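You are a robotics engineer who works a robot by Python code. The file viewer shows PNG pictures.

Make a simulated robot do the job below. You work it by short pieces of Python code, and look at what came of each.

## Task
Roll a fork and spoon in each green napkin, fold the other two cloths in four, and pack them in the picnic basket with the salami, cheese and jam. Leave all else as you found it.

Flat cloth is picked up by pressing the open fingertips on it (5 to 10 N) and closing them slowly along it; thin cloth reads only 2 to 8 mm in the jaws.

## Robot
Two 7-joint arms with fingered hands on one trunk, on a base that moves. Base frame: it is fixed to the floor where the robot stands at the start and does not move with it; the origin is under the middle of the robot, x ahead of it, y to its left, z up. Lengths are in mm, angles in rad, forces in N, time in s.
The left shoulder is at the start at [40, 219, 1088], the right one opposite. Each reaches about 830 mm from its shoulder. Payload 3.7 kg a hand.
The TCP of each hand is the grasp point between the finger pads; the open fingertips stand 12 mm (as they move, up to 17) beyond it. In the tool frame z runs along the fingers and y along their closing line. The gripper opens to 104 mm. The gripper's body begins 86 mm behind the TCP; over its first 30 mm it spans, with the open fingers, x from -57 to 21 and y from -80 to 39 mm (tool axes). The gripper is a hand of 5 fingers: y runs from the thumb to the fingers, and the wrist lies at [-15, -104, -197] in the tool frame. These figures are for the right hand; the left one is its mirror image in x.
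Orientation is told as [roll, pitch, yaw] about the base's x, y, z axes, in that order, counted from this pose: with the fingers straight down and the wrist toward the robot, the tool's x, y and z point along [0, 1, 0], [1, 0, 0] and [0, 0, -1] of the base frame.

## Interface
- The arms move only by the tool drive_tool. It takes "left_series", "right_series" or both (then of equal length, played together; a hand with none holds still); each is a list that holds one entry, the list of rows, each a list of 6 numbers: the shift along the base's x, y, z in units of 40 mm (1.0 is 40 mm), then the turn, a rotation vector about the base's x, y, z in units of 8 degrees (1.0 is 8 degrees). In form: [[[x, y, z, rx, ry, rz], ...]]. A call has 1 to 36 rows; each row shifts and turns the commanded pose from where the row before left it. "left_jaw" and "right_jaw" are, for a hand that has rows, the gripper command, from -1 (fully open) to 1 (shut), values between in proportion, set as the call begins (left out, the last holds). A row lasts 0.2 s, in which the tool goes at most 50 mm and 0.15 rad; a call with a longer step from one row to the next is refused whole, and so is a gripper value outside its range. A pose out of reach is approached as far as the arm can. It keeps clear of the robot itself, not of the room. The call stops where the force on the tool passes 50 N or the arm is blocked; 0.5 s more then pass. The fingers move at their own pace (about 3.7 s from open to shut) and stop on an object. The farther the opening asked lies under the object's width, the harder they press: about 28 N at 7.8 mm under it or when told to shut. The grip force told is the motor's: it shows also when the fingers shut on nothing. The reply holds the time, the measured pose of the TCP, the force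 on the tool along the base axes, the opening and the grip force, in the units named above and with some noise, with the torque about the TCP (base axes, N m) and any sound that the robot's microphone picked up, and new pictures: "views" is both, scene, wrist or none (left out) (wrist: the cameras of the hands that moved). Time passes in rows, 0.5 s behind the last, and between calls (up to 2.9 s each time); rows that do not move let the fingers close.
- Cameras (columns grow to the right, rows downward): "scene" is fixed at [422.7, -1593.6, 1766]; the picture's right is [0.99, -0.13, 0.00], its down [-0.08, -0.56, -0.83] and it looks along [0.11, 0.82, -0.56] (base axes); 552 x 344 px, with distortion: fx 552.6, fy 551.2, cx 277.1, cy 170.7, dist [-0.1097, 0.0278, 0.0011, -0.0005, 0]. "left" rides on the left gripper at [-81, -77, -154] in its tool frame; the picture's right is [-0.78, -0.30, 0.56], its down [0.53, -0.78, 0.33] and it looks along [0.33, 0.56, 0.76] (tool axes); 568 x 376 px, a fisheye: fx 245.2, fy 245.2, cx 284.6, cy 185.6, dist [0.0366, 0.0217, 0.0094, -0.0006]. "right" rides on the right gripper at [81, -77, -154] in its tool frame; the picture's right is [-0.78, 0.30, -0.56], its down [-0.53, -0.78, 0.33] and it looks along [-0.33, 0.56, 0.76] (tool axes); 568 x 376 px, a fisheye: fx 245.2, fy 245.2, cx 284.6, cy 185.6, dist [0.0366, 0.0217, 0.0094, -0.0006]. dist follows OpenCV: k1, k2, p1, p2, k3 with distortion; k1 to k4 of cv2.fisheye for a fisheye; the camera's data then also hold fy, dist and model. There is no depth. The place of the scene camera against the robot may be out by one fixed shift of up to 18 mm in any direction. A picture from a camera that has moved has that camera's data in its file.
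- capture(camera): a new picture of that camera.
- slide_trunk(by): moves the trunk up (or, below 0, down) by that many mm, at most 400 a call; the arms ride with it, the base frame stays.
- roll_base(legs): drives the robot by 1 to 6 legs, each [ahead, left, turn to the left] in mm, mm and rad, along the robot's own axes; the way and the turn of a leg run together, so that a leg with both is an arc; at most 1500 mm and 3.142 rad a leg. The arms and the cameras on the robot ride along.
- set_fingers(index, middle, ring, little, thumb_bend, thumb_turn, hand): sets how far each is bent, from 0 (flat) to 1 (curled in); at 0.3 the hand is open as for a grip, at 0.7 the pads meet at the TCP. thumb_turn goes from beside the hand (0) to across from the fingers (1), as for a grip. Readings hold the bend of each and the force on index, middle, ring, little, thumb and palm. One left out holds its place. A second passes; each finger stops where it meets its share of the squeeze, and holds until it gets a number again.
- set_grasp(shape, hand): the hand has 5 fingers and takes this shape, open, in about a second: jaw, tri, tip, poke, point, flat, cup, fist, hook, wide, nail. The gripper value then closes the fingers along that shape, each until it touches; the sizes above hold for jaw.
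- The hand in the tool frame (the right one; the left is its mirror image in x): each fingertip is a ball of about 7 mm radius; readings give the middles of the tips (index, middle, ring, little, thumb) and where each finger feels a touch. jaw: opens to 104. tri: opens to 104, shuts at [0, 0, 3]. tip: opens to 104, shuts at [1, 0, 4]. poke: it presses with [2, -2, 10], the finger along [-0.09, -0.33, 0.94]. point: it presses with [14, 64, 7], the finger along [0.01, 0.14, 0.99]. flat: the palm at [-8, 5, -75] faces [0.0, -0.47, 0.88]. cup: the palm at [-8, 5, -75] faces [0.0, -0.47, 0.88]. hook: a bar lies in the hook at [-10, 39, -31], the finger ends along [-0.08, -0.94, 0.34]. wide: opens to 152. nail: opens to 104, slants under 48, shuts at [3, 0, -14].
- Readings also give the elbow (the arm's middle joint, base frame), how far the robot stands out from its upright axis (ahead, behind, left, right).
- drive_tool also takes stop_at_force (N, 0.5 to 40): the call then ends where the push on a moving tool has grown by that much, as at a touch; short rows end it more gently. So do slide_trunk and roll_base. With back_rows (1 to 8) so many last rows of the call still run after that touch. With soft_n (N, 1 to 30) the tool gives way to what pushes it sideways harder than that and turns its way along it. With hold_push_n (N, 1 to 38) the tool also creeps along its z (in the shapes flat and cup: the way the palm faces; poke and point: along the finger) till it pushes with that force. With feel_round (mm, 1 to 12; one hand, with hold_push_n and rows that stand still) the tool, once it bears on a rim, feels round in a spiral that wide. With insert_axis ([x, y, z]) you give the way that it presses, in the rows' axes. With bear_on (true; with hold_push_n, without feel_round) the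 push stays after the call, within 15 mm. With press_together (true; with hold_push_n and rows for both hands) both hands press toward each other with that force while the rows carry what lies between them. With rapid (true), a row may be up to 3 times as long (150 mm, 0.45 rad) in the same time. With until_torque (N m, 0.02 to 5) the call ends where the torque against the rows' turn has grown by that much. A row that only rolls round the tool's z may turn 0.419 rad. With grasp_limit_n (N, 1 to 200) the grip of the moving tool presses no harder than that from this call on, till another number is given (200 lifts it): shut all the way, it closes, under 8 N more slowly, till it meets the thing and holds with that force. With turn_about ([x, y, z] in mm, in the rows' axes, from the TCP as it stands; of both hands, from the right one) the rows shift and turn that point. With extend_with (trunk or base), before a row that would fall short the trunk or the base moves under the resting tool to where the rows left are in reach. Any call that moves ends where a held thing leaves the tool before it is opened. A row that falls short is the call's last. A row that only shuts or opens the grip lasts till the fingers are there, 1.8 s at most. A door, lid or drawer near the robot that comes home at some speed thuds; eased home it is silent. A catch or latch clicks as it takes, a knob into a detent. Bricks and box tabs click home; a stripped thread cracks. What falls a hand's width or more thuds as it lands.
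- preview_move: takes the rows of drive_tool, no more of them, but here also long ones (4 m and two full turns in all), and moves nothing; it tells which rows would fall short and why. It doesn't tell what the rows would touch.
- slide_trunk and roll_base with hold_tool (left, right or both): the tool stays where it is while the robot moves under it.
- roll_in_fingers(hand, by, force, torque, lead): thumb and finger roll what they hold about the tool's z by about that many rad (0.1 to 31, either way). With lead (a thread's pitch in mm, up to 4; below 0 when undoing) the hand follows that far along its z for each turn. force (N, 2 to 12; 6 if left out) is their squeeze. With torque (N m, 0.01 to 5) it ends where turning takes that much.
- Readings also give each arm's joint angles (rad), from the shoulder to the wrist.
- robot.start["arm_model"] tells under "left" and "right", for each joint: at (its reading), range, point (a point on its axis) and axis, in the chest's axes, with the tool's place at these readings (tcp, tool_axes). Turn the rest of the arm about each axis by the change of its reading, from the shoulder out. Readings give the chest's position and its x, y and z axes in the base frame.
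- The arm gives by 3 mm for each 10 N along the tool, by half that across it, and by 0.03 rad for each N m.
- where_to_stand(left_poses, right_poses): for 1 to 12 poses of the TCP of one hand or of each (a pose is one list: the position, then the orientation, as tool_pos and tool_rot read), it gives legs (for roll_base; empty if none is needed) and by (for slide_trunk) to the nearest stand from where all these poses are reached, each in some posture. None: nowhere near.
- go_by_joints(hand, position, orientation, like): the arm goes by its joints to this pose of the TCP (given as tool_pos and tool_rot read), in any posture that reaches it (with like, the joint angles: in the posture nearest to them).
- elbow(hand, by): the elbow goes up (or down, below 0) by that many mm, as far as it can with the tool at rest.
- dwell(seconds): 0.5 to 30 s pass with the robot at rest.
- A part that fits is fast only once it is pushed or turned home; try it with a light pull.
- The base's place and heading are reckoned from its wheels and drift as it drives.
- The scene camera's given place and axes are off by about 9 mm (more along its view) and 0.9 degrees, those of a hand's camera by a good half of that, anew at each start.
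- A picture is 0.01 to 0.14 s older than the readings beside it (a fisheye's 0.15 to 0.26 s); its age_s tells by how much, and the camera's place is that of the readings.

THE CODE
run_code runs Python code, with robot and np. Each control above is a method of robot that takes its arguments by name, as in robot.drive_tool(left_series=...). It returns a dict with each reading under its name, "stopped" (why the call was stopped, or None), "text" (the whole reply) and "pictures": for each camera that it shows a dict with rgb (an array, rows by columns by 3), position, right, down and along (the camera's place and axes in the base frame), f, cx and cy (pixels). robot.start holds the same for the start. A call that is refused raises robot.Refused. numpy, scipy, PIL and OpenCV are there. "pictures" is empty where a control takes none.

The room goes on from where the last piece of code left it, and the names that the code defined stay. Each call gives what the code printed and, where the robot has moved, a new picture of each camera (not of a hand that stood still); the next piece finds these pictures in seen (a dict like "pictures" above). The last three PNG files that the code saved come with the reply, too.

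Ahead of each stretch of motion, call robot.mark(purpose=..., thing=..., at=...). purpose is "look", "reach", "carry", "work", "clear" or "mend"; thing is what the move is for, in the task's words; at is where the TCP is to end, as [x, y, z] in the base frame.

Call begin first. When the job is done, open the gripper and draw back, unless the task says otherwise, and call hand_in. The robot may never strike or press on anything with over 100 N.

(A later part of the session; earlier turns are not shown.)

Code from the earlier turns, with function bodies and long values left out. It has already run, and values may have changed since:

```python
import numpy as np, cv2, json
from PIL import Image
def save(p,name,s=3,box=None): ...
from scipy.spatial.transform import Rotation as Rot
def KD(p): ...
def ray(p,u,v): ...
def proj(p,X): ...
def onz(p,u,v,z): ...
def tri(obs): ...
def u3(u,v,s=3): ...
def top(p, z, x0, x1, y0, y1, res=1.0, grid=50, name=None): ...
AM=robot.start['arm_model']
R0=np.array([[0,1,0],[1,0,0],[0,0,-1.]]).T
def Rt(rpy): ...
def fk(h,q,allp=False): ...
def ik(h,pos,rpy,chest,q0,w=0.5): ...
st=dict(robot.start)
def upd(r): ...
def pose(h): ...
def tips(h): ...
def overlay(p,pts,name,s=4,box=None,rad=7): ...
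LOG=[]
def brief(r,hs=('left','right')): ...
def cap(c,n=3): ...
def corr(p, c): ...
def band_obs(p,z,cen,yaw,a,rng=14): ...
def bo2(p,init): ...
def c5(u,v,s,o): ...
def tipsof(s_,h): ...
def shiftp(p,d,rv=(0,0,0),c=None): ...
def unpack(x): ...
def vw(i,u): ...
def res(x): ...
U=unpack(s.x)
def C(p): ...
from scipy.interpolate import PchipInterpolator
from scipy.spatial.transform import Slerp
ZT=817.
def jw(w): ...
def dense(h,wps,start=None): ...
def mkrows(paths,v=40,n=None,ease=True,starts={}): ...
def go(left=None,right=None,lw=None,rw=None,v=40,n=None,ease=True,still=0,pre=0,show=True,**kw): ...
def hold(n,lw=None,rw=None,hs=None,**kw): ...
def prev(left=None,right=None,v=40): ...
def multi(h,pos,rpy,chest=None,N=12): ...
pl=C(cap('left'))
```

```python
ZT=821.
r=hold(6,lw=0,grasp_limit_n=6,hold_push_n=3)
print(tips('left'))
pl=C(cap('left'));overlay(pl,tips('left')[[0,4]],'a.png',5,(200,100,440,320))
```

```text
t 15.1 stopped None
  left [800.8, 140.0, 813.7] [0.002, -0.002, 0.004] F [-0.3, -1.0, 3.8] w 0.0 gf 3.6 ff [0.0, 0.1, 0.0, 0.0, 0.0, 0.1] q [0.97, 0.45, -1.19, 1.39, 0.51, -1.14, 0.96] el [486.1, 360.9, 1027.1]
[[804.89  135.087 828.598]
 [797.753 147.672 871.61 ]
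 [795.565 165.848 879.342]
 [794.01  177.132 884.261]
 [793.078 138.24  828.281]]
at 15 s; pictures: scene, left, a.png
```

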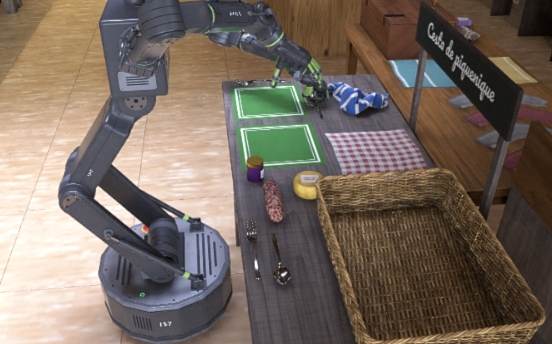

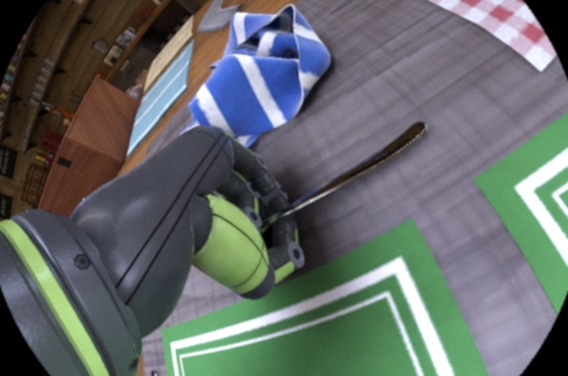

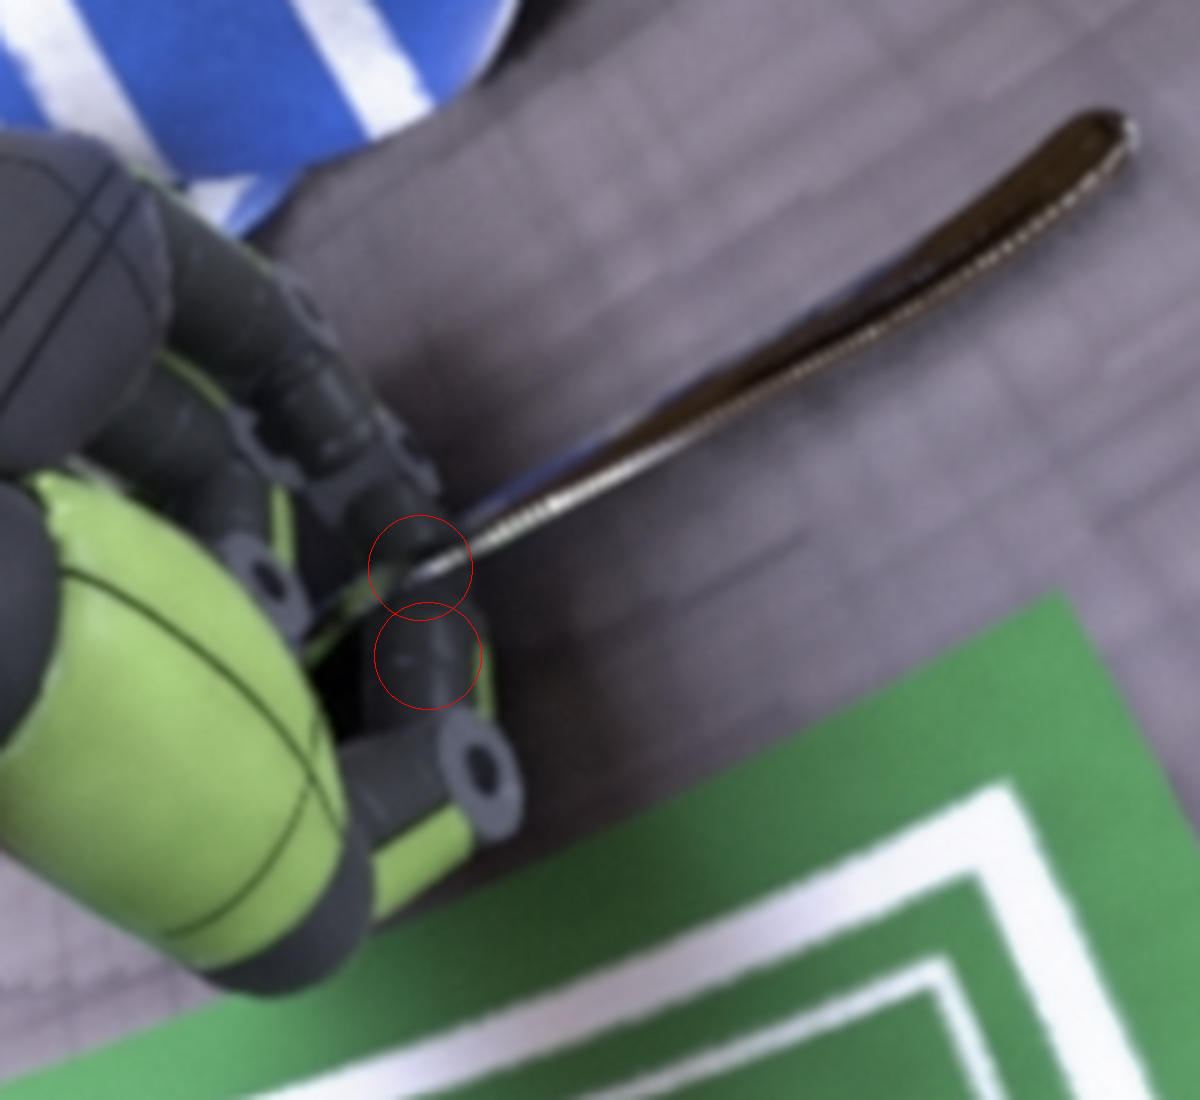

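```python
def keep():
    global LOG
    for c,p in seen.items():
        p=dict(p);p['cam']=c;LOG.append((C(p),dict(st)))
keep()
robot.mark(purpose='carry',thing='spoon',at=[586,205,820])
r=go(left=[([800,140,836],None)],v=6,ease=False,still=2)
pl=C(cap('left'));overlay(pl,tips('left')[[0,4]],'a.png',5,(200,100,470,320));save(cap('scene'),'b.png',8,(270,60,360,130))
```

```text
t 16.8 stopped None
  left [799.7, 139.8, 835.0] [0.003, 0.0, 0.004] F [0.0, -0.2, 0.0] w 0.0 gf 2.9 ff [0.1, 0.0, 0.1, 0.1, 0.1, 0.0] q [1.0, 0.46, -1.18, 1.44, 0.53, -1.2, 0.95] el [488.1, 365.0, 1033.9]
at 17 s; pictures: scene, left, a.png, b.png
```

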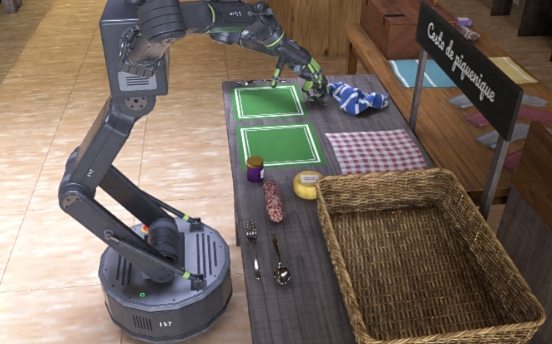

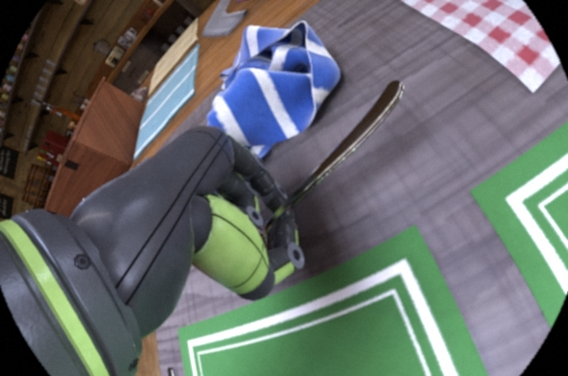

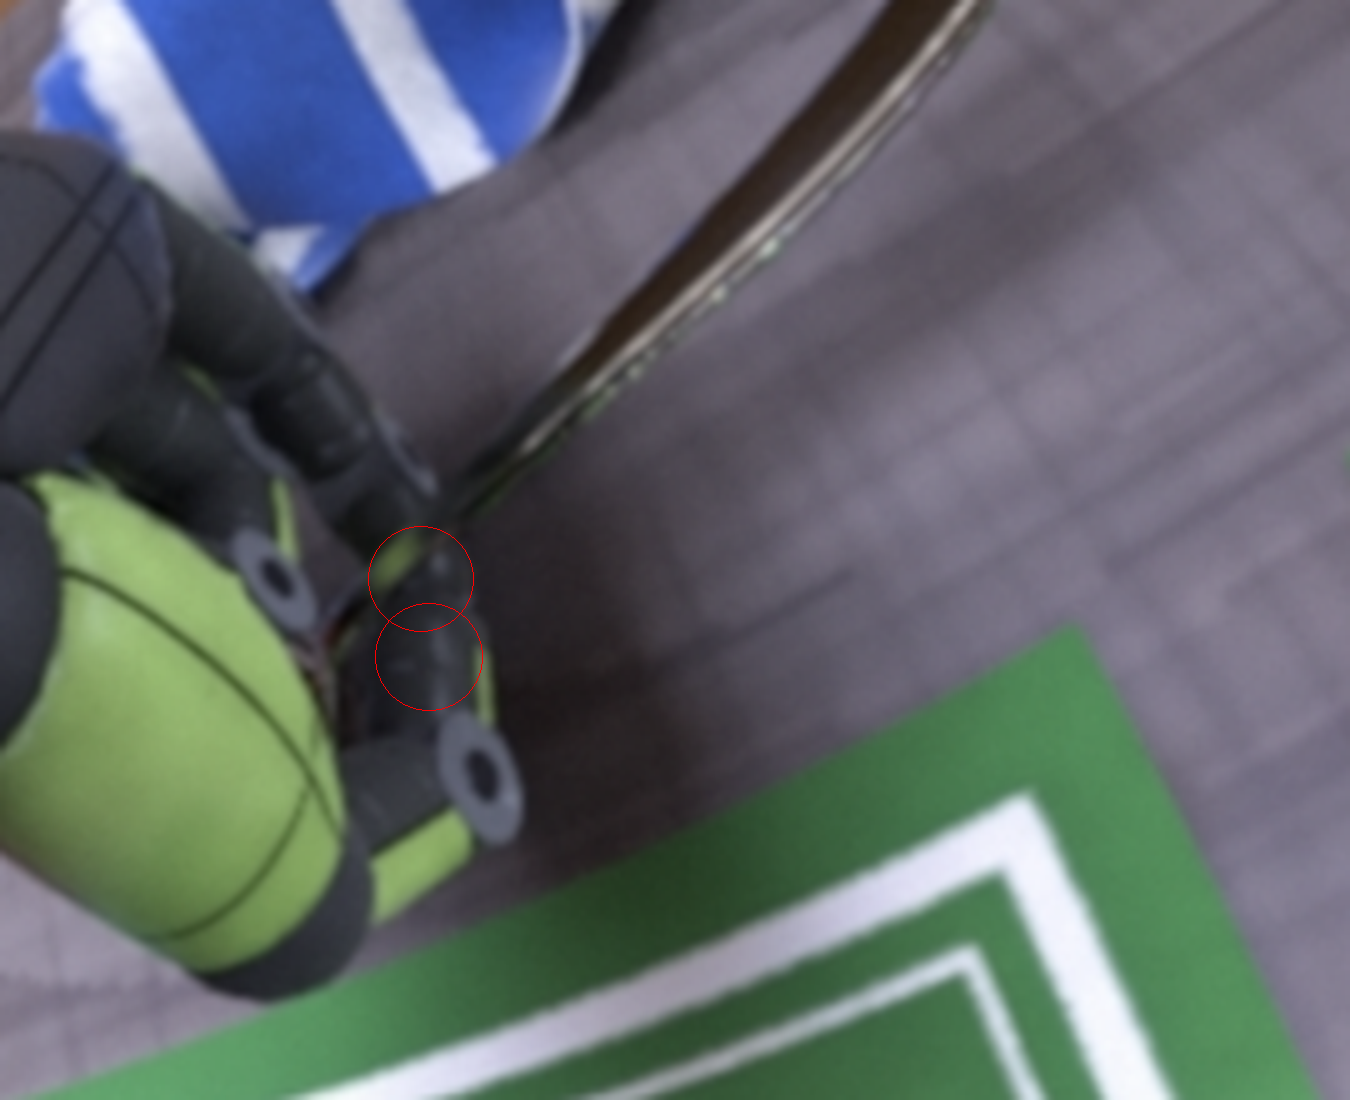

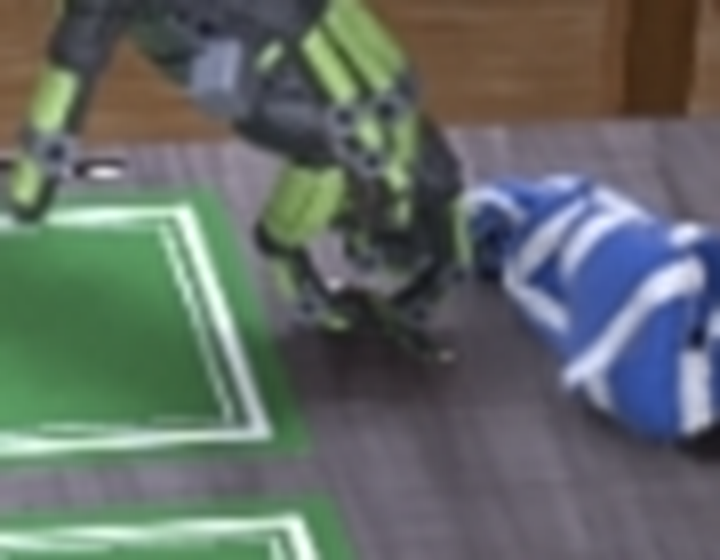

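```python
keep()
robot.mark(purpose='mend',thing='spoon',at=[800,148,835])
r=go(left=[([800.5,140,816],None)],v=7,ease=False)
r=hold(2,lw=30)
r=go(left=[([800,146,868],None)],v=25,ease=False)
upd(robot.set_grasp(shape='tri',hand='left'))
r=go(left=[([800,148,862],[0,0,0])],lw=34,n=2,ease=False,still=9)
print(st['left_fingertips'])
pl=C(cap('left'));LOG.append((pl,dict(st)))
top(pl,ZT+10,700,900,0,280,0.25,25,name='b.png');top(C(cap('right')),ZT+10,700,900,0,280,0.25,25,name='c.png')
```

```text
t 17.7 stopped None
  left [800.4, 140.8, 815.6] [0.003, 0.0, 0.004] F [0.1, -0.1, 0.1] w 0.0 gf 3.4 ff [0.0, 0.0, 0.0, 0.0, 0.0, 0.0] q [0.97, 0.45, -1.18, 1.4, 0.51, -1.16, 0.96] el [484.9, 362.0, 1027.0]
t 18.9 stopped None
  left [800.1, 140.5, 816.0] [0.003, -0.002, 0.004] F [0.1, -0.1, 0.5] w 30.8 gf 0.1 ff [0.0, 0.2, 0.1, 0.0, 0.0, 0.0] q [0.97, 0.45, -1.18, 1.4, 0.51, -1.16, 0.96] el [485.1, 361.9, 1025.9]
t 19.9 stopped None
  left [800.2, 146.3, 868.1] [0.003, -0.002, 0.004] F [0.1, -0.1, 0.3] w 30.8 gf 0.1 ff [0.1, 0.1, 0.0, 0.0, 0.0, 0.0] q [1.03, 0.48, -1.13, 1.49, 0.57, -1.26, 0.92] el [491.0, 373.0, 1045.1]
t 23.2 stopped None
  left [800.0, 148.1, 862.2] [-0.005, 0.0, 0.002] F [0.0, -0.3, 0.4] w 35.0 gf 0.0 ff [0.1, 0.1, 0.0, 0.0, 0.0, 0.0] q [1.03, 0.5, -1.16, 1.48, 0.59, -1.24, 0.94] el [489.9, 376.0, 1046.0]
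[[-8.7, 23.5, 3.9], [9.2, 24.5, 3.6], [24.7, -7.4, -56.5], [36.0, -8.2, -61.8], [-0.3, -24.5, 3.7]]
at 23 s; pictures: scene, left, b.png, c.png
```

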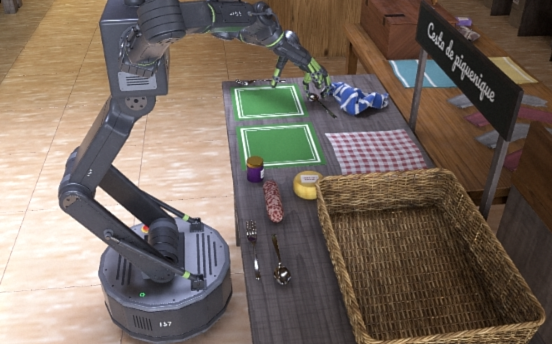

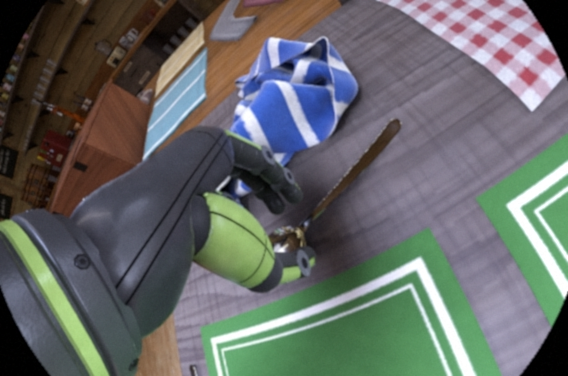

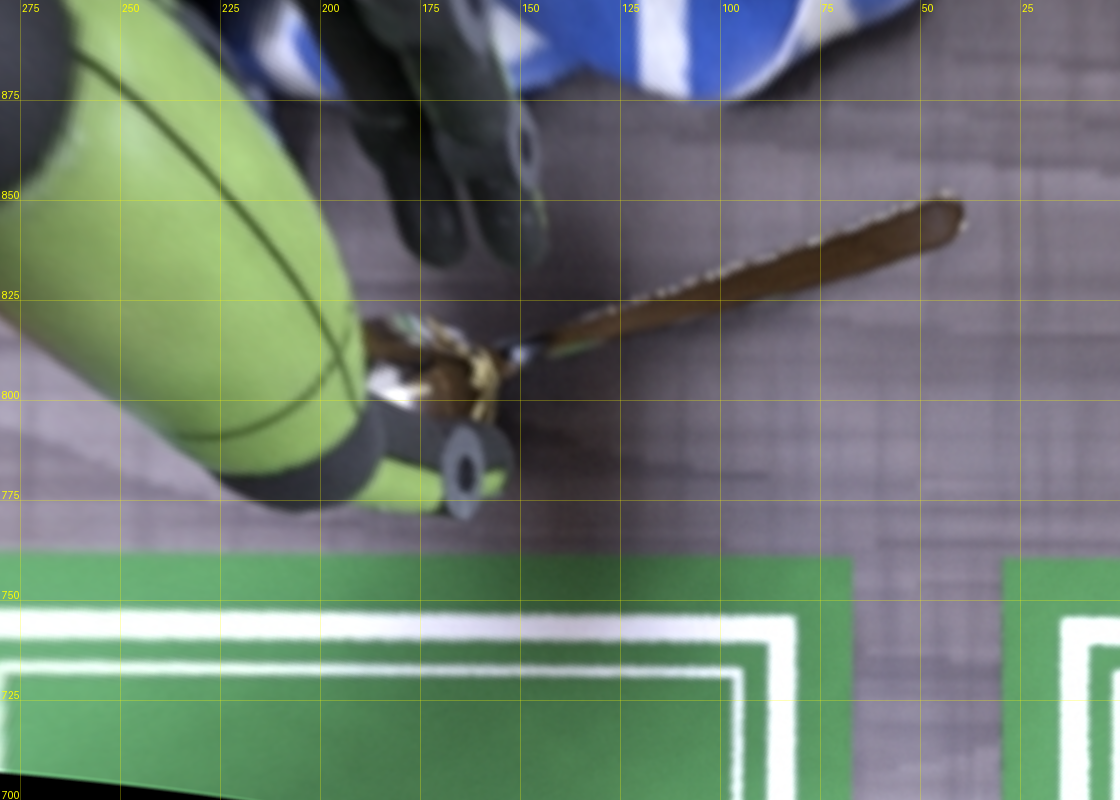

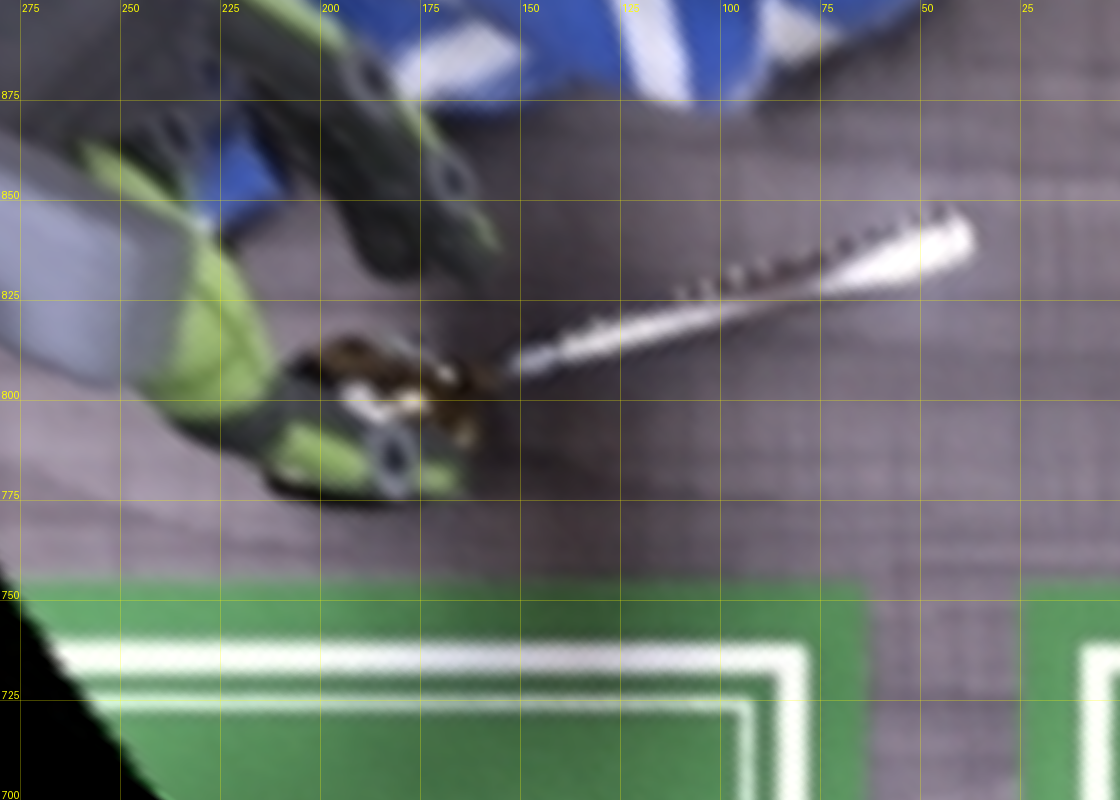

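```python
robot.mark(purpose='reach',thing='spoon',at=[815,137,835])
r=go(left=[([814,137,850],[0,0,0.305]),([815,137,835],[0,0,0.305])],v=25,ease=False,still=1)
r=hold(4,lw=0,grasp_limit_n=12)
print(tips('left'))
pl=C(cap('left'));overlay(pl,tips('left')[[0,1,4]],'a.png',5,(200,100,470,320))
```

```text
t 24.8 stopped None
  left [814.8, 136.6, 834.7] [0.002, 0.001, 0.3] F [-0.2, -0.1, 0.2] w 35.0 gf 0.1 ff [0.0, 0.0, 0.1, 0.0, 0.0, 0.0] q [1.01, 0.34, -1.16, 1.31, 0.42, -1.36, 1.2] el [502.0, 328.9, 1031.9]
t 27.7 stopped None
  left [815.0, 136.7, 834.8] [0.002, 0.001, 0.3] F [-0.2, 0.0, 0.2] w 0.0 gf 11.9 ff [0.0, 0.1, 0.0, 0.1, 0.1, 0.1] q [1.01, 0.34, -1.16, 1.31, 0.42, -1.36, 1.2] el [502.0, 328.9, 1031.9]
[[819.785 128.663 830.88 ]
 [814.344 145.922 832.916]
 [801.856 158.771 900.156]
 [798.184 169.978 904.28 ]
 [809.463 135.305 832.806]]
at 28 s; pictures: scene, left, a.png
```

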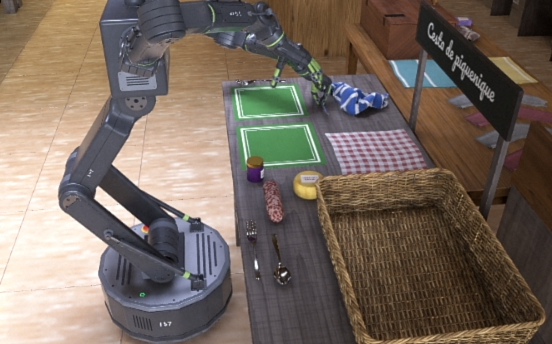

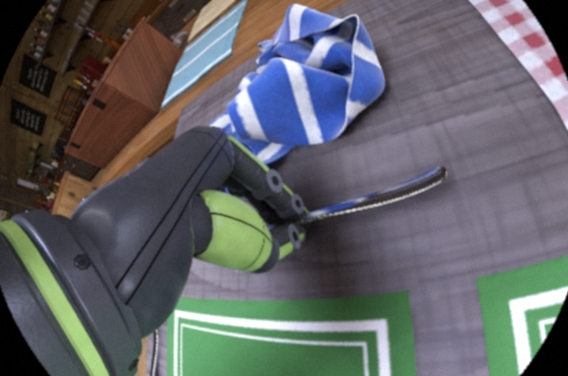

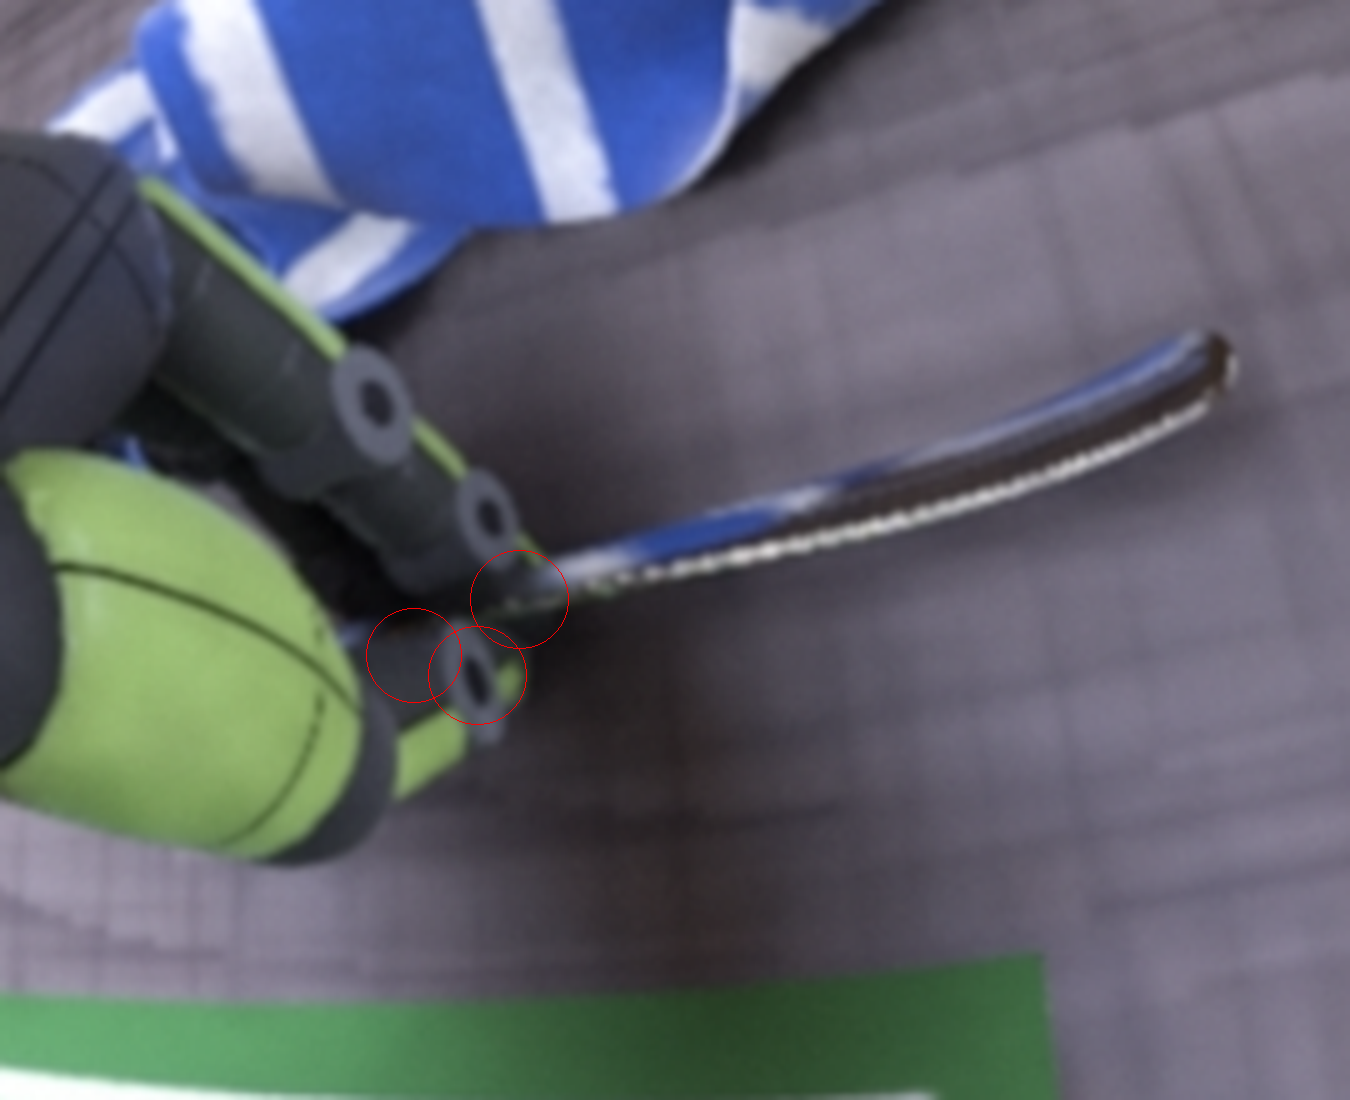

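```python
keep()
ims=[]
for q in (vw(2,U),vw(4,U),vw(3,U),LOG[0][0]):
    print(q['position'])
    ims.append(top(q,822,730,840,10,250,0.22,10))
W=Image.new('RGB',(ims[0].size[0]*2,ims[0].size[1]*2))
for i,m in enumerate(ims): W.paste(m,((i%2)*m.size[0],(i//2)*m.size[1]))
W.save('a.png')
```

```text
[ 504.938   41.303 1187.201]
[ 707.206   61.642 1286.622]
[ 579.139 -163.973 1257.182]
[ 726.299   64.95  1017.062]
at 28 s; pictures: none, as the robot has not moved
```

View /workdir/runs/start0/a.png

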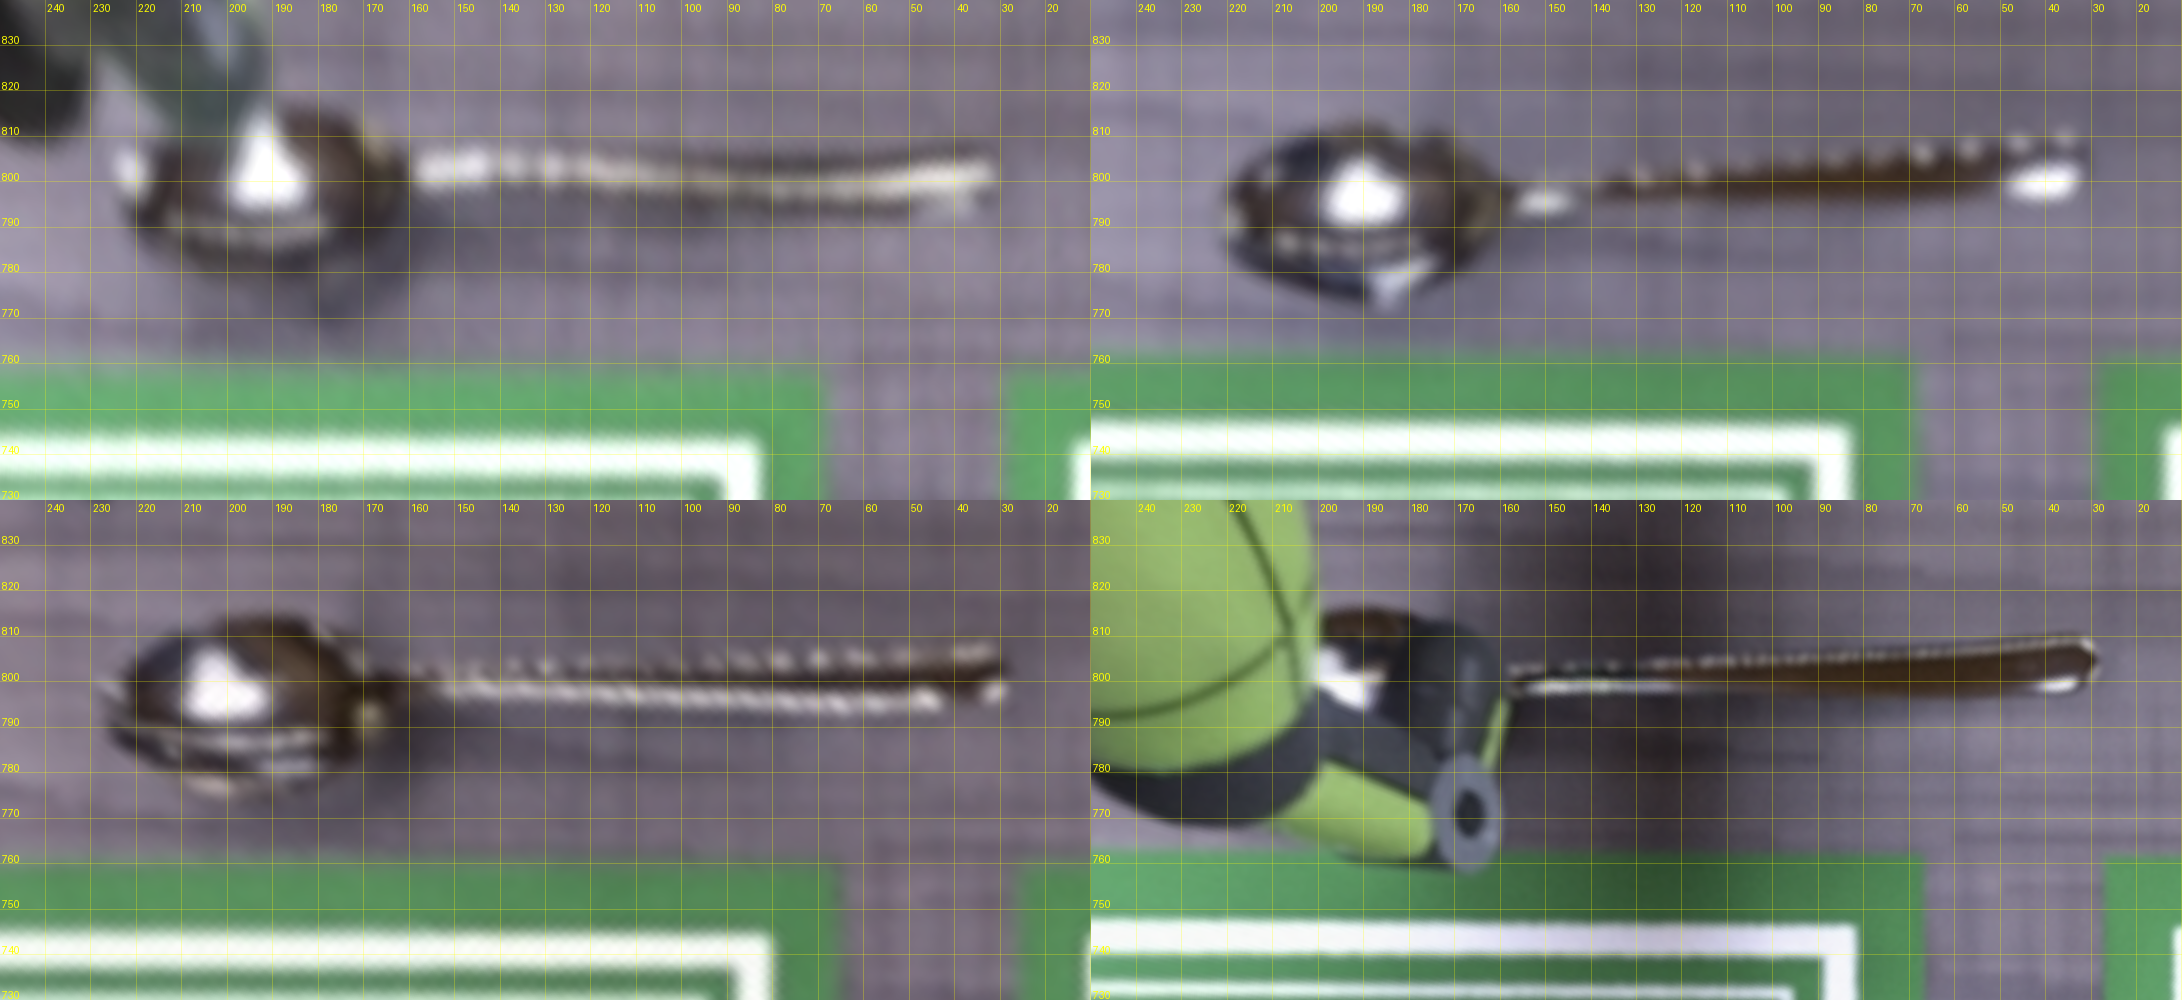

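```python
robot.mark(purpose='mend',thing='spoon',at=[813,135,840])
r=hold(2,lw=24)
Rg=Rot.from_euler('z',0.305).as_matrix()@Rot.from_euler('x',0.12).as_matrix()@R0
r=go(left=[([813.5,135,840],Rg)],n=2,ease=False,still=1)
pl=C(cap('left'));print(tips('left'));top(pl,836,760,880,20,230,0.2,10,name='a.png')
```

```text
t 29.1 stopped None
  left [815.0, 136.8, 834.9] [0.002, 0.001, 0.3] F [-0.3, -0.1, 0.4] w 24.8 gf 0.0 ff [0.0, 0.0, 0.1, 0.1, 0.0, 0.1] q [1.01, 0.34, -1.16, 1.31, 0.42, -1.36, 1.2] el [502.0, 328.9, 1031.9]
t 30.0 stopped None
  left [814.0, 134.5, 839.9] [0.119, 0.0, 0.309] F [-0.1, 0.1, 0.4] w 24.8 gf 0.0 ff [0.0, 0.0, 0.0, 0.0, 0.1, 0.0] q [1.05, 0.27, -1.2, 1.25, 0.39, -1.45, 1.17] el [513.1, 309.0, 1039.8]
[[835.147 133.694 834.407]
 [829.475 148.173 836.866]
 [801.784 149.749 897.07 ]
 [797.398 159.542 905.596]
 [794.614 128.477 836.897]]
at 30 s; pictures: scene, left, a.png
```

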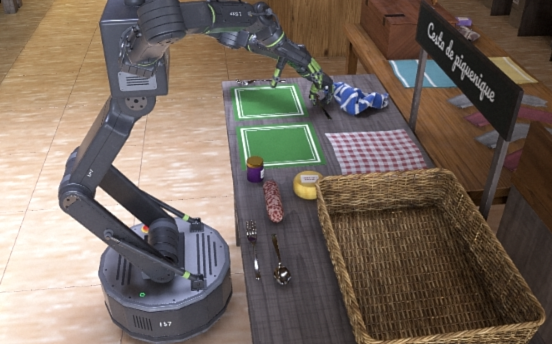

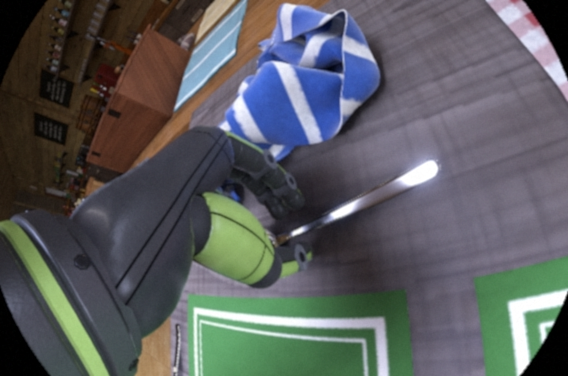

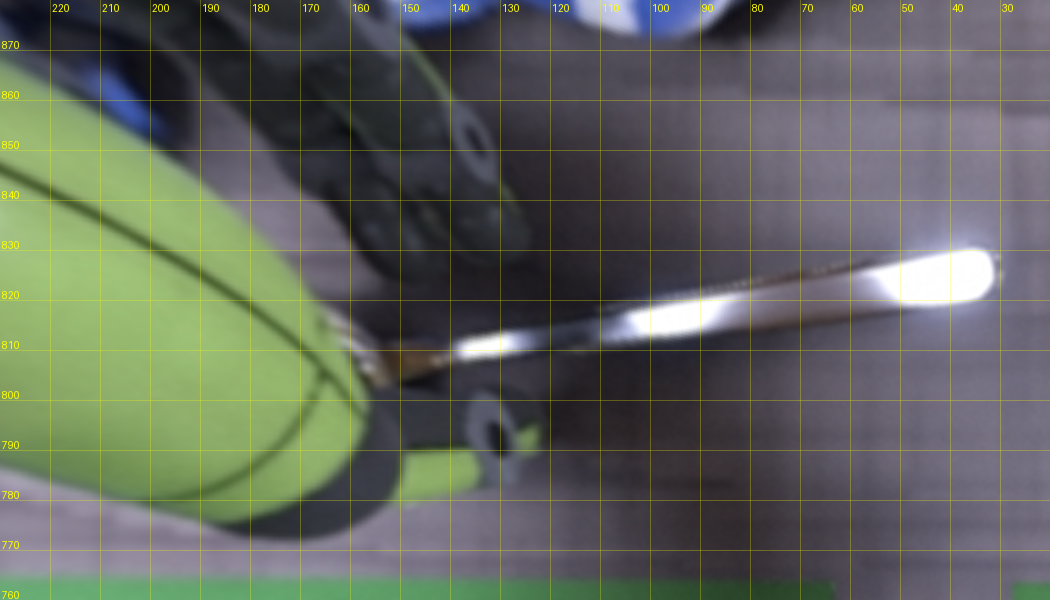

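```python
Rg=Rot.from_euler('z',0.2).as_matrix()@Rot.from_euler('x',0.12).as_matrix()@R0
r=go(left=[([812,130,839.5],Rg)],lw=0,n=2,ease=False,still=5,grasp_limit_n=7)
print(tips('left'));print(r['text'])
pl=C(cap('left'));overlay(pl,tips('left')[[0,1,4]],'a.png',5,(200,100,470,320))
```

```text
t 31.9 stopped None
  left [811.5, 130.7, 839.4] [0.126, 0.0, 0.199] F [-0.1, 0.1, 0.3] w 1.2 gf 7.1 ff [2.5, 2.6, 0.0, 0.0, 5.5, 0.0] q [1.05, 0.3, -1.21, 1.29, 0.41, -1.4, 1.09] el [509.9, 317.1, 1039.0]
[[817.006 123.632 834.252]
 [814.196 139.586 836.908]
 [801.047 146.619 902.017]
 [798.647 155.991 910.095]
 [802.398 129.297 837.639]]
time_s: 31.9
left_tool_pos: [811.5, 130.7, 839.4]
left_tool_rot: [0.126, 0.0, 0.199]
left_wrist_force: [-0.1, 0.1, 0.3]
left_mean force: [-0.08, 0.1, 0.37]
left_moment: [-0.02, 0.02, -0.03]
left_width: 1.2
left_finger_force: 7.1
left_shape: tri
left_bend: [0.71, 0.71, 0.99, 1.0, 0.68, 1.0]
left_finger forces: [2.5, 2.6, 0.0, 0.0, 5.5, 0.0]
left_fingertips: [[-8.6, 4.0, 4.1], [7.8, 4.4, 3.5], [25.4, -7.1, -59.9], [36.0, -7.6, -66.7], [0.2, -9.2, 1.8]]
left_touch: [[-9.1, 0.0, 1.2], [8.7, -0.8, 1.1], -, -, [0.2, -3.5, 1.9]]
left_joint angles: [1.049, 0.302, -1.206, 1.292, 0.414, -1.401, 1.087]
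left_elbow: [509.9, 317.1, 1039.0]
right_tool_pos: [652.6, -243.0, 1103.7]
right_tool_rot: [0.009, 0.011, 0.009]
right_wrist_force: [0.0, 0.1, -0.1]
right_mean force: [0.02, 0.11, -0.11]
right_moment: [-0.01, -0.01, -0.01]
right_width: 103.6
right_finger_force: 0.1
right_shape: jaw
right_bend: [0.3, 0.3, 0.3, 0.3, 0.3, 0.97]
right_finger forces: [0.1, 0.0, 0.0, 0.0, 0.0, 0.0]
right_fingertips: [[6.8, 58.1, 2.6], [-10.1, 58.6, 4.4], [-28.1, 58.9, -0.3], [-43.2, 56.6, -19.4], [-0.8, -58.7, 1.9]]
right_joint angles: [-0.363, 2.225, 0.503, 2.121, 1.58, -0.89, 1.014]
right_elbow: [329.1, -444.1, 1369.0]
left joints allow a turn about the tool's z of: [1.745, -1.047]
trunk travel left (down, up): [-424.0, 48.0]
robot x, y, heading: [199.2, 21.8, 0.001]
stands out: [660.0, 330.0, 370.0, 550.0]
chest position: [202.7, 19.7, 1186.6]
chest axes: [[1.0, 0.0025, -0.0023], [-0.0025, 1.0, 0.001], [0.0024, -0.001, 1.0]]
at 32 s; pictures: scene, left, a.png
```

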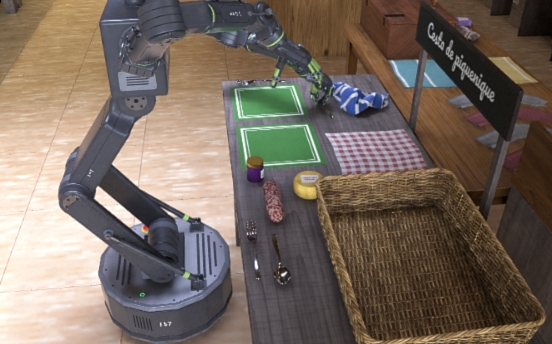

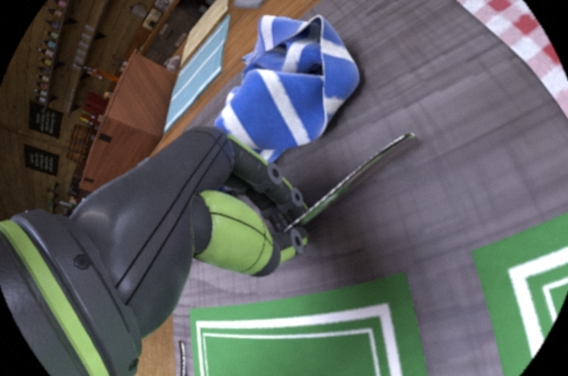

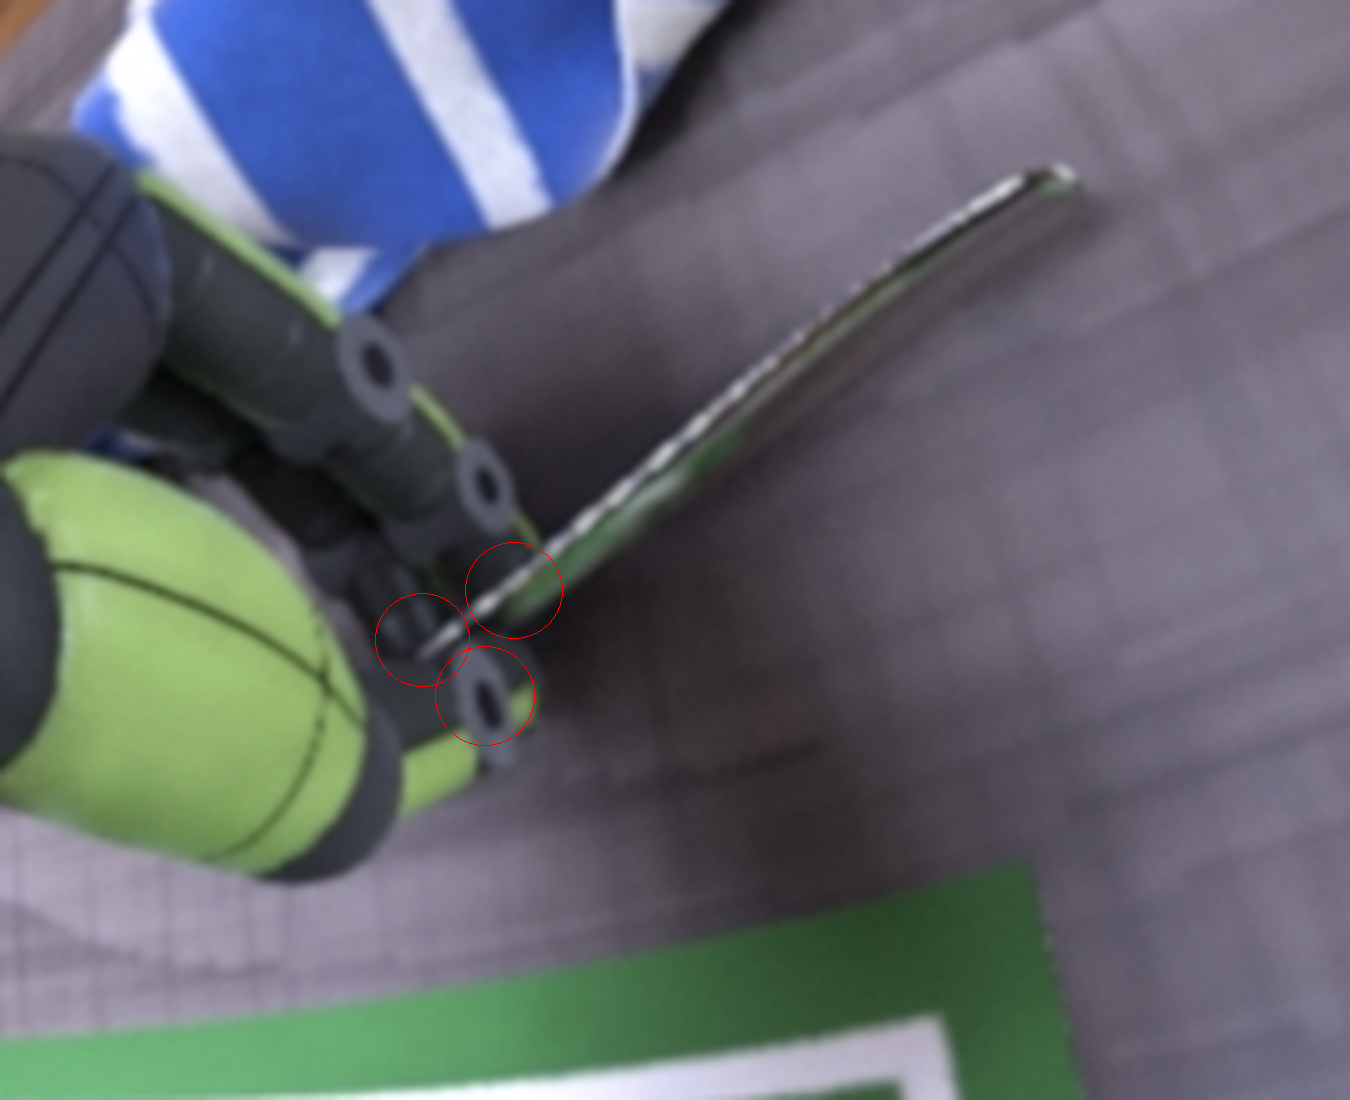

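```python
keep()
def Rz(a): return Rot.from_euler('z',a).as_matrix()
def Rx(a): return Rot.from_euler('x',a).as_matrix()
def Ry(a): return Rot.from_euler('y',a).as_matrix()
robot.mark(purpose='carry',thing='spoon',at=[590,205,842])
Rp=Ry(-0.4)@Rz(-0.05)@Rx(0.12)@R0
r=go(left=[([806,131,868],None),([700,170,885],Ry(-0.2)@Rz(0.08)@Rx(0.12)@R0),([592,205,866],Rp)],v=28,still=1)
pl=C(cap('left'));print(r['left_touch']);top(pl,856,480,780,50,350,0.3,25,name='a.png');top(C(cap('right')),856,480,780,50,350,0.3,25,name='b.png');save(cap('scene'),'c.png',8,(215,55,325,135))
```

```text
t 34.9 stopped None
  left [591.1, 205.2, 866.4] [0.138, -0.396, -0.052] F [-0.2, -0.6, -0.2] w 1.0 gf 7.2 ff [2.6, 2.8, 0.1, 0.0, 5.5, 0.1] q [0.66, 0.96, -1.43, 2.42, -0.28, -1.5, 1.42] el [362.1, 490.2, 1032.9]
[[-8.7, -0.3, 1.0], [10.3, -0.7, 0.5], None, None, [-0.3, -3.8, 1.9]]
at 35 s; pictures: scene, left, a.png, b.png, c.png
```

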